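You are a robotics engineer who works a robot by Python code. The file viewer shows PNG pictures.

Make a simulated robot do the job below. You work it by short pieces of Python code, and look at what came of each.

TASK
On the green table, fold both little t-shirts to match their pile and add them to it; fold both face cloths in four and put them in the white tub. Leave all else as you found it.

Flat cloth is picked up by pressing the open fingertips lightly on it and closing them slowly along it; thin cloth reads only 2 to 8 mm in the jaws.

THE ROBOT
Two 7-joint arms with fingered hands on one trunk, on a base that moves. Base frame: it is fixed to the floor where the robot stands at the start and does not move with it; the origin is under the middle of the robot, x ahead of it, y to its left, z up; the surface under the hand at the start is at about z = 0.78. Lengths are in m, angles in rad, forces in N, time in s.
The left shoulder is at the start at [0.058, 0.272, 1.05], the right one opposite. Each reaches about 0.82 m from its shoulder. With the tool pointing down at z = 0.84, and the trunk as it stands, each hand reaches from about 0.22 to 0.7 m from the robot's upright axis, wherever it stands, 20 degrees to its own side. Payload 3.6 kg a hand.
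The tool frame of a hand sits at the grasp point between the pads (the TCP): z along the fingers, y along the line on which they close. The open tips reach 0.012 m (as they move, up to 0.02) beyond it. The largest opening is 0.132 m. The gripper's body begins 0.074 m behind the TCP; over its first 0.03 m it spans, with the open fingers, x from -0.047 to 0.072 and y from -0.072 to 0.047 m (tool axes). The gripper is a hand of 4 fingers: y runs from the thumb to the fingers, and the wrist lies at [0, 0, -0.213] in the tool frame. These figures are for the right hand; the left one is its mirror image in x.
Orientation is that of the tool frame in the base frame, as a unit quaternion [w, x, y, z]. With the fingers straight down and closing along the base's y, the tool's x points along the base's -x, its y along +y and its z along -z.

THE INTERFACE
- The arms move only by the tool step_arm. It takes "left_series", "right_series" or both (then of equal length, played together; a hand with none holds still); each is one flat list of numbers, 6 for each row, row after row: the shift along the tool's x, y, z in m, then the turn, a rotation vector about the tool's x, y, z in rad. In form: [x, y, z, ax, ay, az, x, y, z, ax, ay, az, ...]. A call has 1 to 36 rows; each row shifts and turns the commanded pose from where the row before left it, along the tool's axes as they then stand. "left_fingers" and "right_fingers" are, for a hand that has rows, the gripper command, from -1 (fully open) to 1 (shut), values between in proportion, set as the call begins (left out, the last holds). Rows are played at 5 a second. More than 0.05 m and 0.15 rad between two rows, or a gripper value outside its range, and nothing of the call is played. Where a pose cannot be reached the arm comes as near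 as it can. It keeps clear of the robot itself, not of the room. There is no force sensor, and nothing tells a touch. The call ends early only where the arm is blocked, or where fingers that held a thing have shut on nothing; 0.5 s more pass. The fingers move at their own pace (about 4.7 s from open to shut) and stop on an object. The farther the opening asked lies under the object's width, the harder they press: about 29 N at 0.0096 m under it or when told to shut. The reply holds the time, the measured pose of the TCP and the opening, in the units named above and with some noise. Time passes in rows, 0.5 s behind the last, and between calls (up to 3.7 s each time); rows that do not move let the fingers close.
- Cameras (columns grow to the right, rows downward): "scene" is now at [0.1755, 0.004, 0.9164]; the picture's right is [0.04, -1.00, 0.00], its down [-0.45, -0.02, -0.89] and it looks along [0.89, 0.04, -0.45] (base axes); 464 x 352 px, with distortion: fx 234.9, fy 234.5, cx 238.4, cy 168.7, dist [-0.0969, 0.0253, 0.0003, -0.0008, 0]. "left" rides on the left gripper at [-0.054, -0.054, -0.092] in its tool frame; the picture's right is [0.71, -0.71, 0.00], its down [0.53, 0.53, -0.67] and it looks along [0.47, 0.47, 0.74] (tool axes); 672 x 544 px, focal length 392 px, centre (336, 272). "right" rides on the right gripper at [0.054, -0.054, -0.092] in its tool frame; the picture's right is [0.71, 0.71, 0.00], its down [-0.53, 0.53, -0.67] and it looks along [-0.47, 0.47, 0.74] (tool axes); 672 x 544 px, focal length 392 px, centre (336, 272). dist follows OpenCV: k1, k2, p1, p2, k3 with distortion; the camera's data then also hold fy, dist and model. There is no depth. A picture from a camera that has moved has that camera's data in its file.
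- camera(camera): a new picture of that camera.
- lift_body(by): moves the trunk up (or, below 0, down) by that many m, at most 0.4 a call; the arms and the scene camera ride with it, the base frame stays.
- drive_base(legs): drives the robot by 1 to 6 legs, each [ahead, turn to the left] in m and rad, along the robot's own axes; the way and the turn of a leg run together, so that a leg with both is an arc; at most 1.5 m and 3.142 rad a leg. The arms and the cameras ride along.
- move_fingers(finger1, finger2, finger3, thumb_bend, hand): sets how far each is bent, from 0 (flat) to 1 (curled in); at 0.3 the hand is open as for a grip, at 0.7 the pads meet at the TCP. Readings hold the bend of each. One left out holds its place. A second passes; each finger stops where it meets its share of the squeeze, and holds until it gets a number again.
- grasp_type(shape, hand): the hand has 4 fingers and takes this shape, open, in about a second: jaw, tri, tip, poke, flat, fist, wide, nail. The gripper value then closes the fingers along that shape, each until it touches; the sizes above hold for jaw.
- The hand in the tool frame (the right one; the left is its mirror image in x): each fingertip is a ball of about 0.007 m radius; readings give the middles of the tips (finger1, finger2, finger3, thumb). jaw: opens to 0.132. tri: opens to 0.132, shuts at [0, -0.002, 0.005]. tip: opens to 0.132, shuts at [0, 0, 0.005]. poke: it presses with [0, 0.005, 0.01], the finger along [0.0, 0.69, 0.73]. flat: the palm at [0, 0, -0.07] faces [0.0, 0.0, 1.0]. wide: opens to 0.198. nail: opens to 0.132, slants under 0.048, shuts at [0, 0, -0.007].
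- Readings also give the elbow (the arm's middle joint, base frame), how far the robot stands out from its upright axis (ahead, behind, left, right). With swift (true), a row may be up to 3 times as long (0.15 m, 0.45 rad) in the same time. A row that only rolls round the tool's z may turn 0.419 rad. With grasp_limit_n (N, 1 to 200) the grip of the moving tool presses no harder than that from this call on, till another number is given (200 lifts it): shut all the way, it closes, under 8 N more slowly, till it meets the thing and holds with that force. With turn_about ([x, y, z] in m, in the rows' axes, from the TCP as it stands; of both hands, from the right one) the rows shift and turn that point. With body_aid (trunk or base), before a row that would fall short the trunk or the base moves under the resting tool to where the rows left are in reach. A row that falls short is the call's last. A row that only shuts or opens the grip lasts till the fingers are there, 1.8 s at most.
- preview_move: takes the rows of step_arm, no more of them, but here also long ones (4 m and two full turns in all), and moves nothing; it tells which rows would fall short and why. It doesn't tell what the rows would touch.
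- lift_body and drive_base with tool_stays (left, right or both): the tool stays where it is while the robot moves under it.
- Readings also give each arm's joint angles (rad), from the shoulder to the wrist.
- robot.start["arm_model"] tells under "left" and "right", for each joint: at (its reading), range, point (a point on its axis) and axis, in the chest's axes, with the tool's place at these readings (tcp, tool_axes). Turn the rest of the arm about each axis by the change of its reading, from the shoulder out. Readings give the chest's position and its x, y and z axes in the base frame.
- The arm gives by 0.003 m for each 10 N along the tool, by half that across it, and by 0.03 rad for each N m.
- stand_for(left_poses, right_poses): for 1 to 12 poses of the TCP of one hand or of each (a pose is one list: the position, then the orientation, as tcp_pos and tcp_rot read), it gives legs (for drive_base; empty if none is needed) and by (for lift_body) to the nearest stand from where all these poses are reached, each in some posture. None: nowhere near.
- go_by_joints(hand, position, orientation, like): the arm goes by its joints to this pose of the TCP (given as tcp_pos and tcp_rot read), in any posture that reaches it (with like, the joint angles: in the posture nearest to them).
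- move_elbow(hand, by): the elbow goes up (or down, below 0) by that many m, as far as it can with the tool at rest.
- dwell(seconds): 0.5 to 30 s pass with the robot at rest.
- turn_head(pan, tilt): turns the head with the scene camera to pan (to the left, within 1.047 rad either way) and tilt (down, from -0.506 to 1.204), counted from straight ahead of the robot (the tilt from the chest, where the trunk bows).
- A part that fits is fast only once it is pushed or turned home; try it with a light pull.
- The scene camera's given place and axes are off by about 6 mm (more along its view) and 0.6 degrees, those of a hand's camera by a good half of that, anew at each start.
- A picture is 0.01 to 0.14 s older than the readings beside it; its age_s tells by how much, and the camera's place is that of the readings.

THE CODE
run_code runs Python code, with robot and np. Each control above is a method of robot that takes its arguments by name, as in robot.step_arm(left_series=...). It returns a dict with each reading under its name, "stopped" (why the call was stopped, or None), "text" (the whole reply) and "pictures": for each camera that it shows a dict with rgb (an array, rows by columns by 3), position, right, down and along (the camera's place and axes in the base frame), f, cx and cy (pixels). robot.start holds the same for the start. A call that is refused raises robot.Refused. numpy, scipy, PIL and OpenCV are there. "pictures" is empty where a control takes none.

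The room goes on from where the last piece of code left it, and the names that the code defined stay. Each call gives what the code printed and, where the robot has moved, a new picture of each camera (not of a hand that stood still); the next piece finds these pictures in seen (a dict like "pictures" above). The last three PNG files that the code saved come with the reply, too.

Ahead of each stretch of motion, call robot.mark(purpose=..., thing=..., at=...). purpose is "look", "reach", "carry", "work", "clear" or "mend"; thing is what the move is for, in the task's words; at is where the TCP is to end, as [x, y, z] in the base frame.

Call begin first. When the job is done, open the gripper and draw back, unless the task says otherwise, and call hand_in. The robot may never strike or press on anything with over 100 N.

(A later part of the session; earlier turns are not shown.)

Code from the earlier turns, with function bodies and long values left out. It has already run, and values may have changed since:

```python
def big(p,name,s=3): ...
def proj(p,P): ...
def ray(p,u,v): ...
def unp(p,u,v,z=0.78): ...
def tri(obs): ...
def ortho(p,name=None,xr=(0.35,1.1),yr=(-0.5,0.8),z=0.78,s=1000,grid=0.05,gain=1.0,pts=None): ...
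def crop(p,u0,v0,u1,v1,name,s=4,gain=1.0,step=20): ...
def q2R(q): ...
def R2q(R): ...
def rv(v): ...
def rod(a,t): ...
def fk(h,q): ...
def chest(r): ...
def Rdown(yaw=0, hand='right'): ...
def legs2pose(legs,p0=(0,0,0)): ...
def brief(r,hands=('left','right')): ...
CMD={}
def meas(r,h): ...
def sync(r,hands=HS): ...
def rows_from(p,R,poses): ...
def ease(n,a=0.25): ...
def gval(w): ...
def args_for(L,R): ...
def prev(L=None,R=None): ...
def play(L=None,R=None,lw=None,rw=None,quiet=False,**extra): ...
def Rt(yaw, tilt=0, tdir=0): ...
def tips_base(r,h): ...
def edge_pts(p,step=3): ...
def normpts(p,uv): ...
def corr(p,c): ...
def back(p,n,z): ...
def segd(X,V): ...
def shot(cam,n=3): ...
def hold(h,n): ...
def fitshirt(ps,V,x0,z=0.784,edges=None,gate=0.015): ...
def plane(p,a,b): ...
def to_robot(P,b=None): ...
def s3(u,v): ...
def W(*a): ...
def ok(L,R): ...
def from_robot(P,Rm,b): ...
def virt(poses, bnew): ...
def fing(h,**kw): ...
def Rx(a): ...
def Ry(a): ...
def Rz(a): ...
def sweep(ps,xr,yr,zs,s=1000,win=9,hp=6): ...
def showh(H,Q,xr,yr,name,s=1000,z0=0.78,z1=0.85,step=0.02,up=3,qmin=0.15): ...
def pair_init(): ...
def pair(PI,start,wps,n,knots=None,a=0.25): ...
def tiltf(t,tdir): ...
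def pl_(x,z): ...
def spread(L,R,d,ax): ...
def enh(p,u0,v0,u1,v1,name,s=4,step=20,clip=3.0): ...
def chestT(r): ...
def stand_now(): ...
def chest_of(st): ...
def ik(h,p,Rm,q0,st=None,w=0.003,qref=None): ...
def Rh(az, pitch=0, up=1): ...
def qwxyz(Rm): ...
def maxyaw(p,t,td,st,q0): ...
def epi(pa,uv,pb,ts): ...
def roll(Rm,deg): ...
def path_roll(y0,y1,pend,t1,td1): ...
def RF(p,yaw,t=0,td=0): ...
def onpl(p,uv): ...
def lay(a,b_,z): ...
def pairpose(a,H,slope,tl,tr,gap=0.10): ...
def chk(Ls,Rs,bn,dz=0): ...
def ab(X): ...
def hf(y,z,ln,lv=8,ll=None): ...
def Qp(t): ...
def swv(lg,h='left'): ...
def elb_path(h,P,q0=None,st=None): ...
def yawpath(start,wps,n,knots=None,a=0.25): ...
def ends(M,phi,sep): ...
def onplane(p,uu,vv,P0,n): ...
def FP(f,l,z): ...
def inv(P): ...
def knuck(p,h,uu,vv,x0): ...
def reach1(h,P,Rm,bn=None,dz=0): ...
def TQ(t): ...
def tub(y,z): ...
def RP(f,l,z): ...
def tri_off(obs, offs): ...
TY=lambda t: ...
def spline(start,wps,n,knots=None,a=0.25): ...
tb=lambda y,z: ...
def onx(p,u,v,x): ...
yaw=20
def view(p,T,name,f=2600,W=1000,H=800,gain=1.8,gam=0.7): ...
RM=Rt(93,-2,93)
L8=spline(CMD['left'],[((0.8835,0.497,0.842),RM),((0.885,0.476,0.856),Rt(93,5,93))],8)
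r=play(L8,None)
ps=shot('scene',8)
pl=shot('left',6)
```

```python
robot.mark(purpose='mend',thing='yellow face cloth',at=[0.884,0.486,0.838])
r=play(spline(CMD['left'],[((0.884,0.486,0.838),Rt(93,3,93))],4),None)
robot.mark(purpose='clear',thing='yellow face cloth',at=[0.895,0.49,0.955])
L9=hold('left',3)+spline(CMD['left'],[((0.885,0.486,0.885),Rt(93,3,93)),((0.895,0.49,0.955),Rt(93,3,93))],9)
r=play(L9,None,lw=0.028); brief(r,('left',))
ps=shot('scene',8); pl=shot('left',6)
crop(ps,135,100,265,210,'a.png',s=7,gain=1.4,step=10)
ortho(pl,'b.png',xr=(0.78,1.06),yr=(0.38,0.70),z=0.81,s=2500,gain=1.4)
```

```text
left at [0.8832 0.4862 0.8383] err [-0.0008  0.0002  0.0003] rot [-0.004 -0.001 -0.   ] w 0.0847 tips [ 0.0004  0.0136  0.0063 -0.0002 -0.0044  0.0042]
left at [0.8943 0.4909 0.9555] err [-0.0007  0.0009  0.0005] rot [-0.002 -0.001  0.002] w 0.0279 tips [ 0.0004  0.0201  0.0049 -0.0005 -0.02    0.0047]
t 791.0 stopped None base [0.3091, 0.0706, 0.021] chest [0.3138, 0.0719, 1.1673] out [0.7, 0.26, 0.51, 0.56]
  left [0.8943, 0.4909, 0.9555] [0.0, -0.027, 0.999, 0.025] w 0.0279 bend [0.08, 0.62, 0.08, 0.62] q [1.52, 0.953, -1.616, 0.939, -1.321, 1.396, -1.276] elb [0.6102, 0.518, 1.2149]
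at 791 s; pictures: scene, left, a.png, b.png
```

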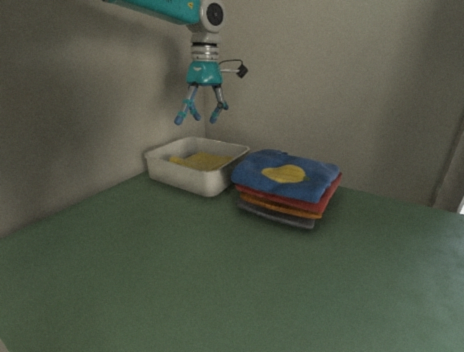

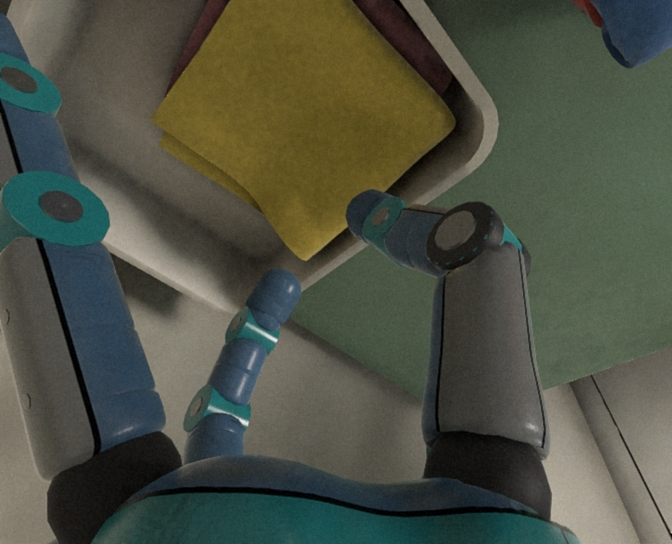

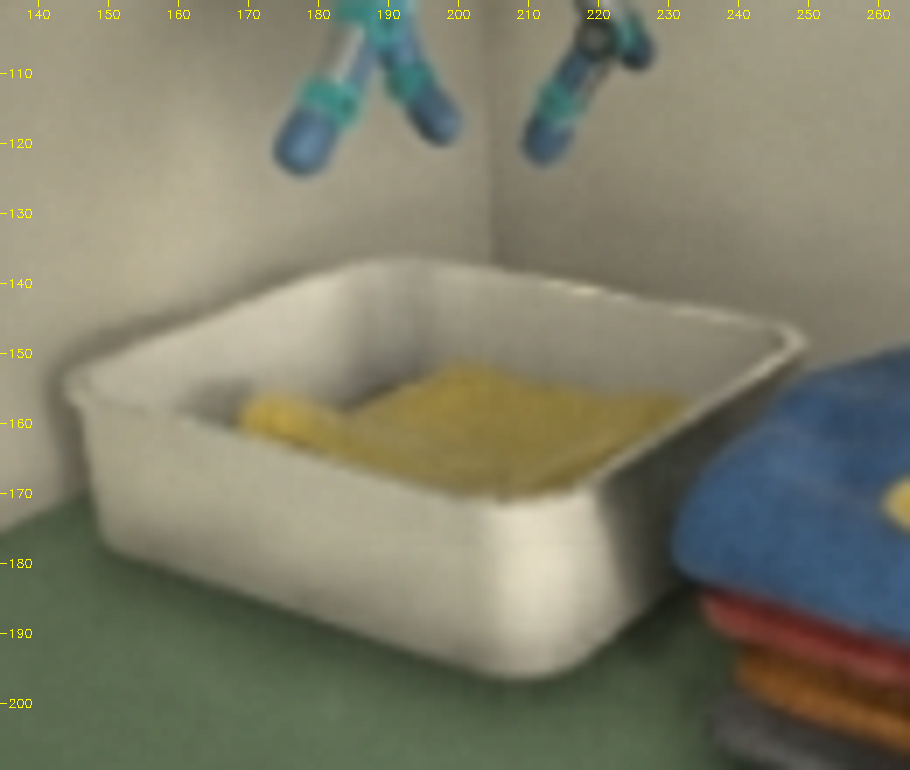

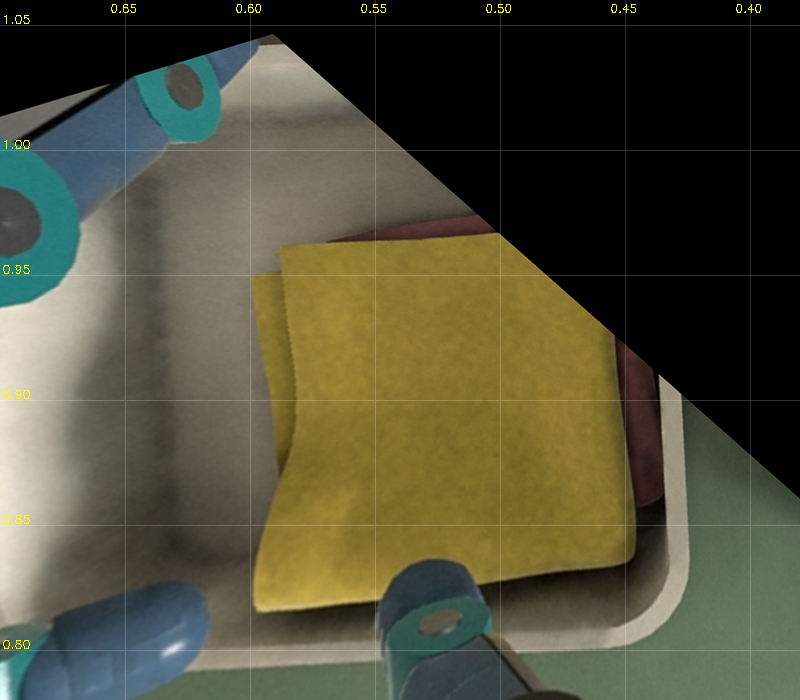

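```python
print(tri([(ps,169,159.5),(pl,303,260)]),tri([(ps,201,152),(pl,152,120)]))
p791=pl
L5=spline(CMD['left'],[((0.83,0.465,0.965),Rt((93+yaw)/2,1,93)),((0.765,0.435,0.965),Rt(yaw))],14)
print(ok(L5,None))
Es=[E for E,q,e in elb_path('left',L5)]; print(max(E[1] for E in Es))
assert max(E[1] for E in Es)<0.60
robot.mark(purpose='clear',thing='yellow face cloth',at=[0.765,0.435,0.965])
r=play(L5,None,lw=0.125); brief(r,('left',))
ps=shot('scene',8); pl=shot('left',10)
UV=view(pl,(0.89,0.52,0.81),'a.png',f=1500,gain=1.5)
crop(ps,135,100,355,240,'b.png',s=5,gain=1.4,step=10)
```

```text
(array([0.8401, 0.5693, 0.8476]), [array([-0.6, -0.4]), array([ 0.8, -2.6])]) (array([0.9616, 0.5694, 0.8309]), [array([-1.2, -0.6]), array([ 1.4, -7.1])])
(True, 'every row is in reach')
0.591892946119183
left at [0.7644 0.4357 0.9654] err [-0.0006  0.0007  0.0004] rot [-0.004  0.001 -0.001] w 0.1241 tips [ 0.      0.0688  0.0066 -0.0007 -0.0688  0.005 ]
t 794.3 stopped None base [0.3091, 0.0706, 0.021] chest [0.3136, 0.0719, 1.1675] out [0.54, 0.26, 0.6, 0.56]
  left [0.7644, 0.4357, 0.9654] [0.001, 0.574, 0.819, -0.002] w 0.1241 bend [0.07, 0.32, 0.08, 0.33] q [1.518, 1.321, -1.564, 1.773, -1.395, 1.316, -2.089] elb [0.5308, 0.5961, 1.2472]
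at 794 s; pictures: scene, left, a.png, b.png
```

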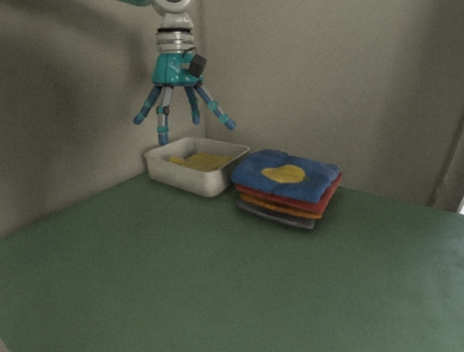

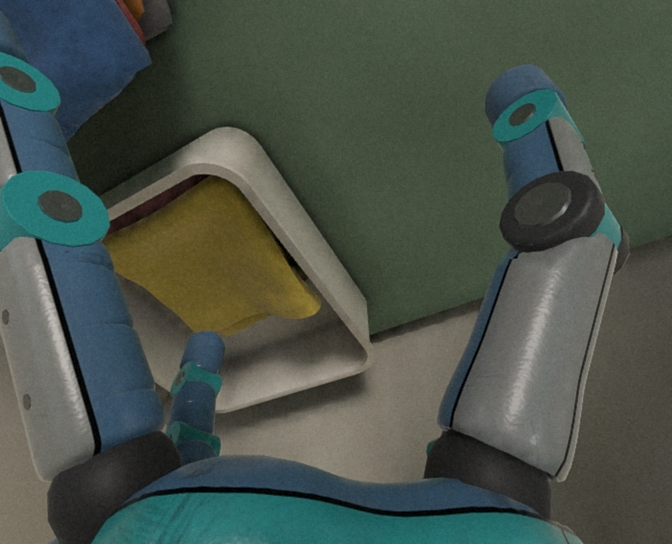

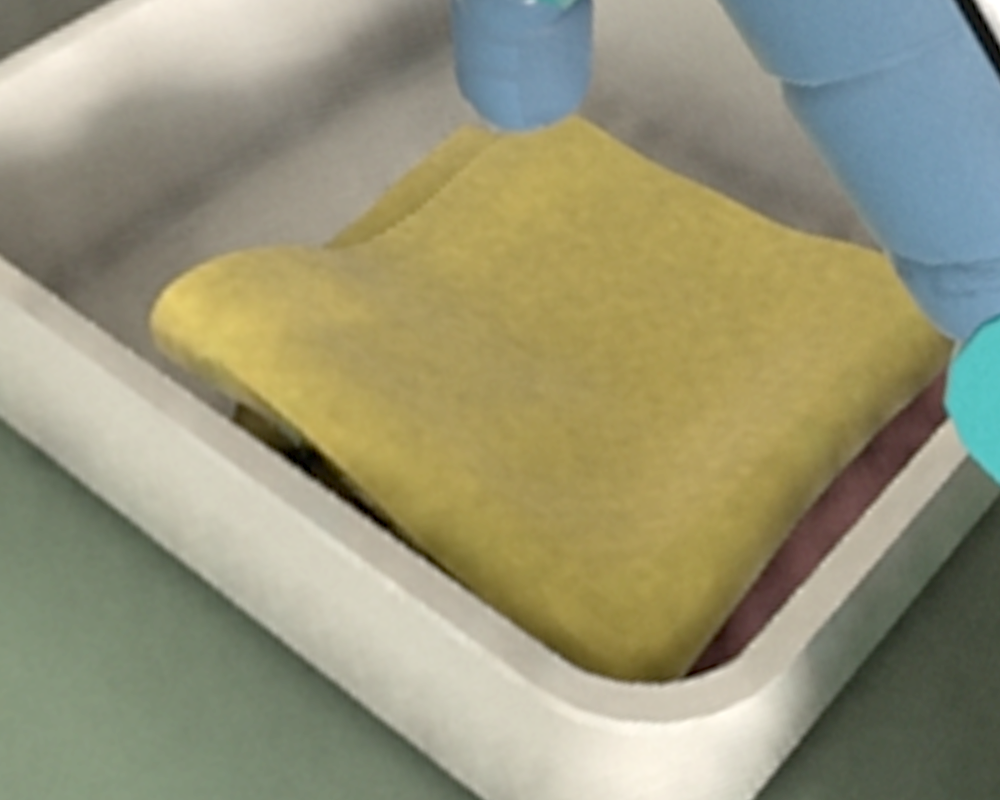

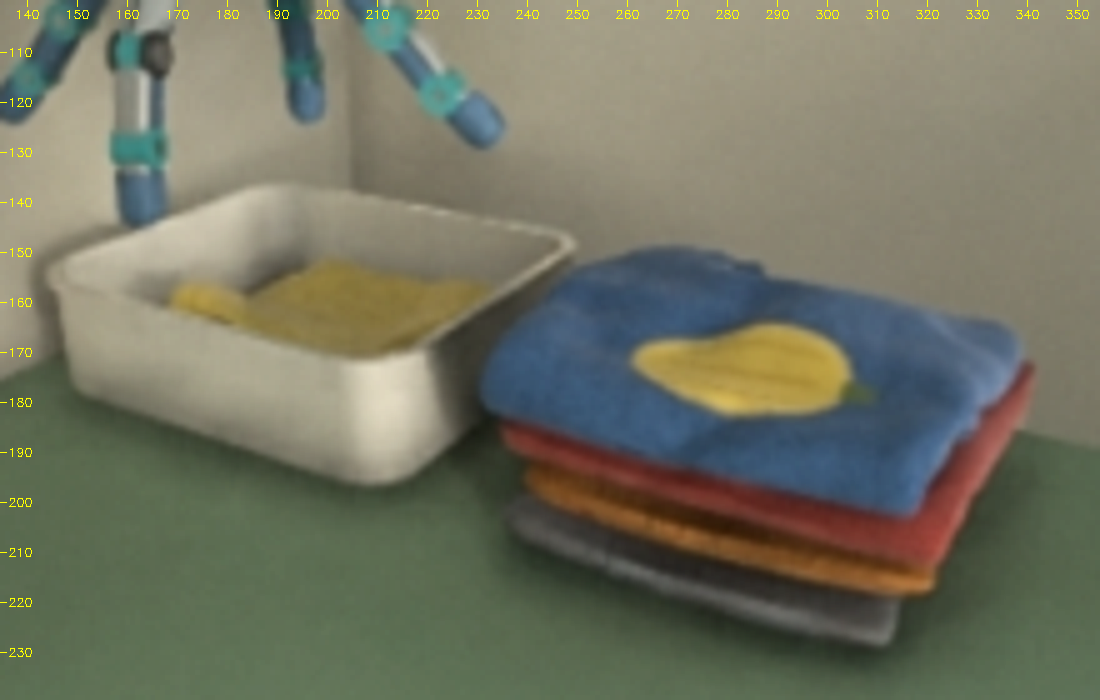

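```python
enh(pl,90,150,350,360,'a.png',s=4,clip=2)
enh(p791,130,0,490,290,'b.png',s=3,clip=2)
for name,a,b in [('upper near corner',(303,260),(317,311)),('far corner',(152,120),(186,331)),('lower far',(160,143),(222,335)),('loop near',(455,122),(215,176))]:
    print(name,tri([(p791,*a),(pl,*b)]))
for uv in [(307,281),(300,275)]: print(uv,[unp(pl,*uv,z).round(3).tolist() for z in (0.79,0.80,0.81,0.82)])
```

```text
upper near corner (array([0.8384, 0.5707, 0.8451]), [array([ 1.5, -2.6]), array([1.2, 2.3])])
far corner (array([0.9607, 0.5593, 0.8383]), [array([  7.6, -12.6]), array([4.3, 7.7])])
lower far (array([0.9499, 0.5873, 0.8198]), [array([ 2.1, -3.8]), array([1.4, 2.4])])
loop near (array([0.848 , 0.4432, 0.8297]), [array([ 3.2, -4. ]), array([2.9, 3.1])])
(307, 281) [[0.857, 0.579, 0.79], [0.852, 0.571, 0.8], [0.847, 0.563, 0.81], [0.842, 0.555, 0.82]]
(300, 275) [[0.859, 0.57, 0.79], [0.854, 0.562, 0.8], [0.849, 0.555, 0.81], [0.844, 0.547, 0.82]]
at 794 s; pictures: a.png, b.png
```

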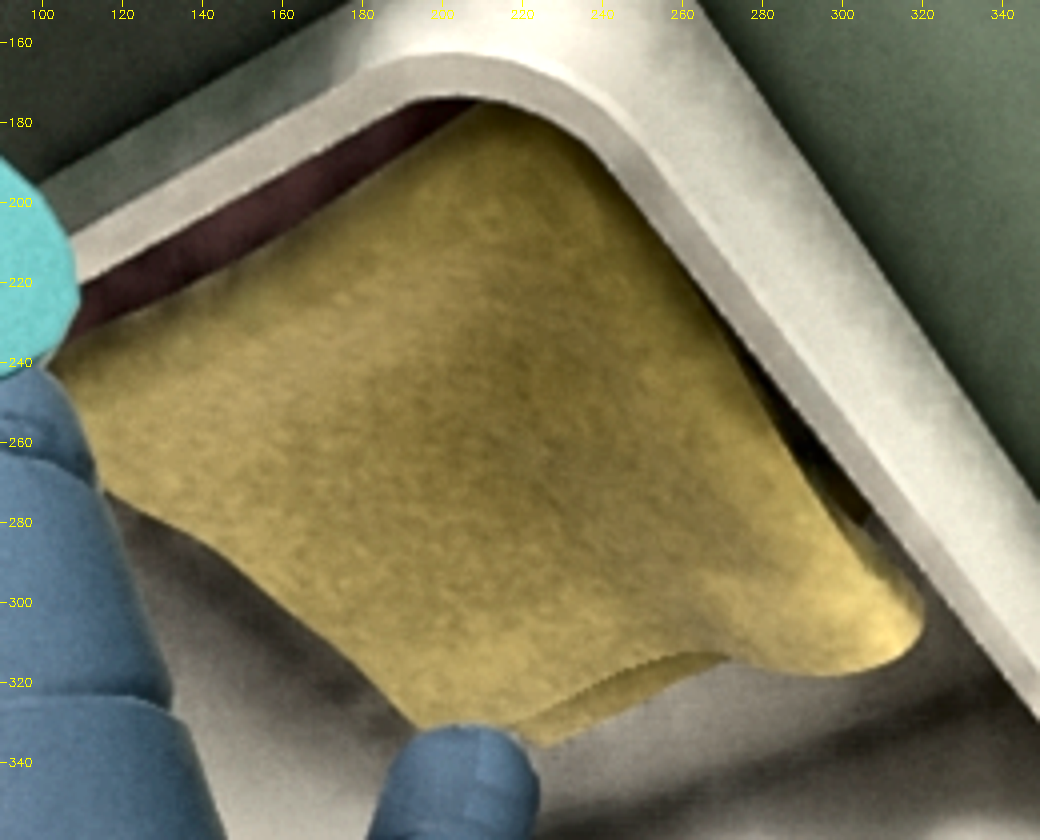

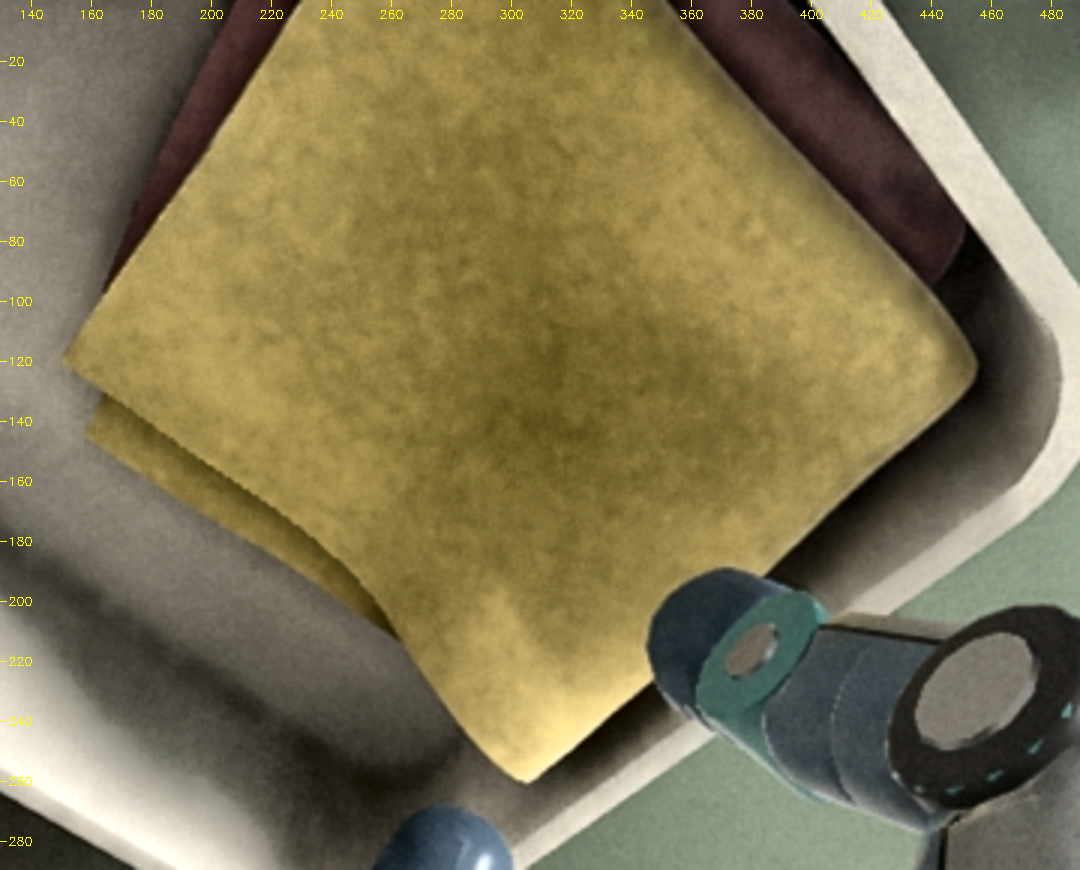

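```python
Lf=spline(CMD['left'],[((0.67,0.335,0.995),Rt(35))],9)
Rf=spline(CMD['right'],[((0.60,-0.18,0.99),Rt(91))],9)
print(ok(Lf,Rf)); Es=[E for E,q,e in elb_path('left',Lf)]; print(max(E[1] for E in Es))
assert max(E[1] for E in Es)<0.60
robot.mark(purpose='clear',thing='white tub',at=[0.67,0.335,0.995])
r=play(Lf,Rf,lw=0.132,rw=0.132); brief(r)
ps=shot('scene',8); pl=shot('left',4); big(ps,'a.png',2)
```

```text
(True, 'every row is in reach')
0.5926084501290447
left at [0.6689 0.3353 0.9952] err [-0.0011  0.0003  0.0002] rot [ 0.004 -0.     0.001] w 0.1319 tips [ 0.      0.0731  0.0059  0.0002 -0.0729  0.0052]
right at [ 0.5996 -0.1804  0.9894] err [-0.0004 -0.0004 -0.0006] rot [-0.002 -0.002  0.005] w 0.1316 tips [-0.0003  0.0727  0.0047  0.0006 -0.0737  0.005 ]
t 796.6 stopped None base [0.3091, 0.0706, 0.021] chest [0.3136, 0.0716, 1.1678] out [0.44, 0.26, 0.58, 0.58]
  left [0.6689, 0.3353, 0.9952] [-0.001, 0.461, 0.887, 0.002] w 0.1319 bend [0.07, 0.3, 0.08, 0.3] q [1.648, 1.304, -1.541, 2.215, -1.4, 1.337, -1.34] elb [0.5361, 0.5851, 1.273]
  right [0.5996, -0.1804, 0.9894] [0.001, -0.011, 1.0, -0.001] w 0.1316 bend [0.06, 0.3, 0.05, 0.3] q [2.011, 1.377, -1.97, 2.51, 1.721, -1.107, -0.195] elb [0.5251, -0.4302, 1.33]
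at 797 s; pictures: scene, right, left, a.png
```

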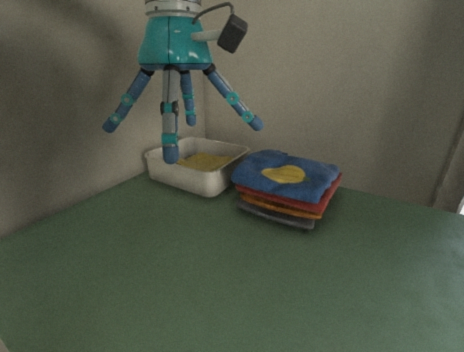

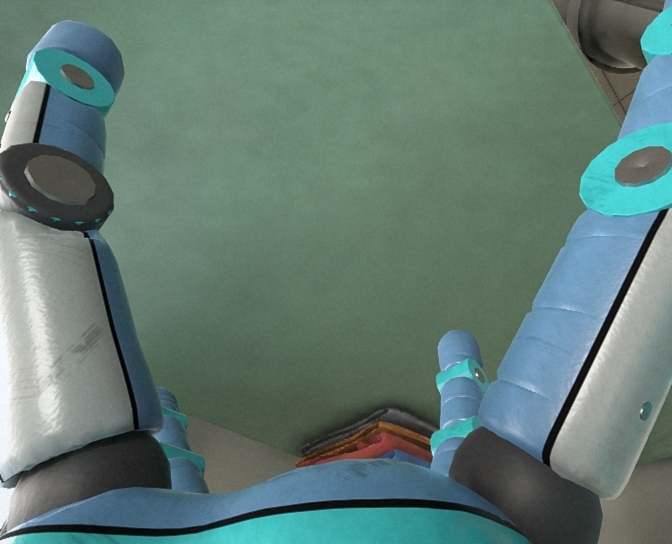

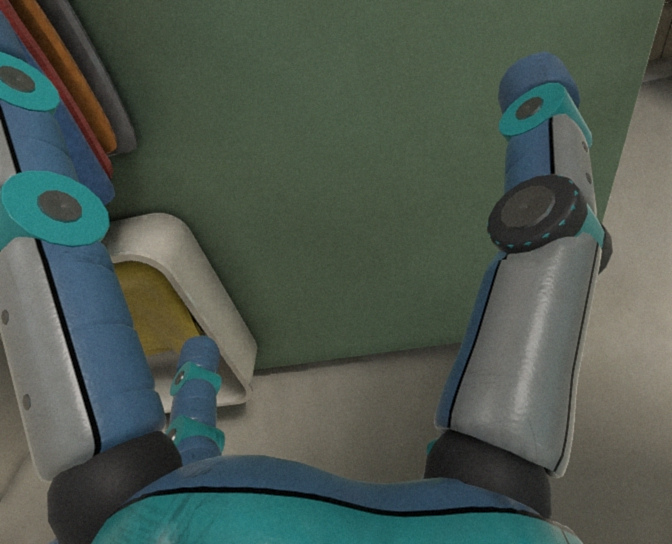

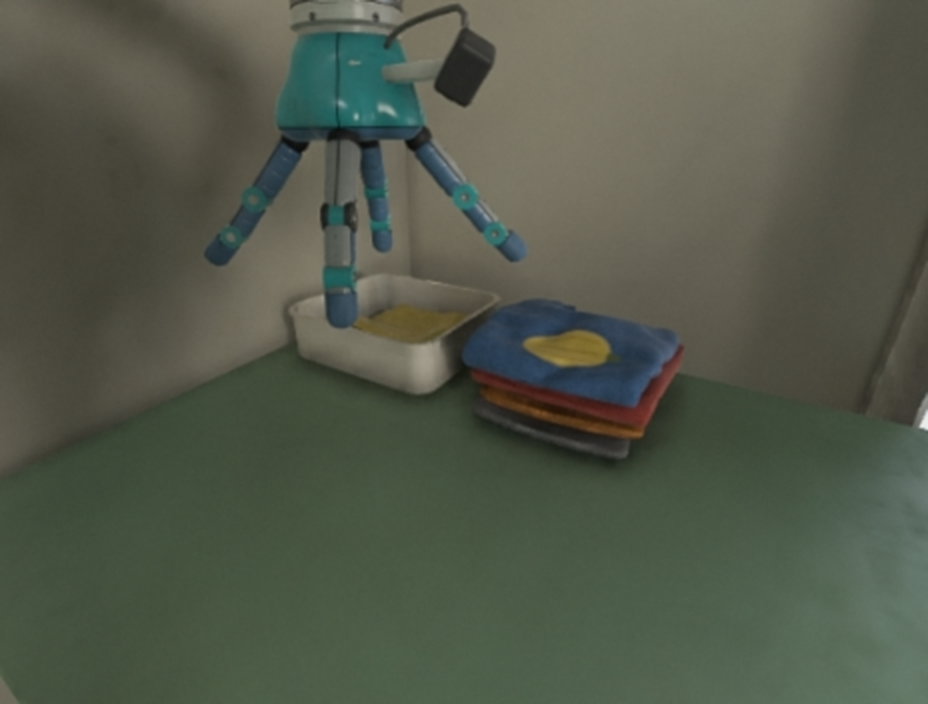

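Request:
hand_in()

```text
Handed in.
```

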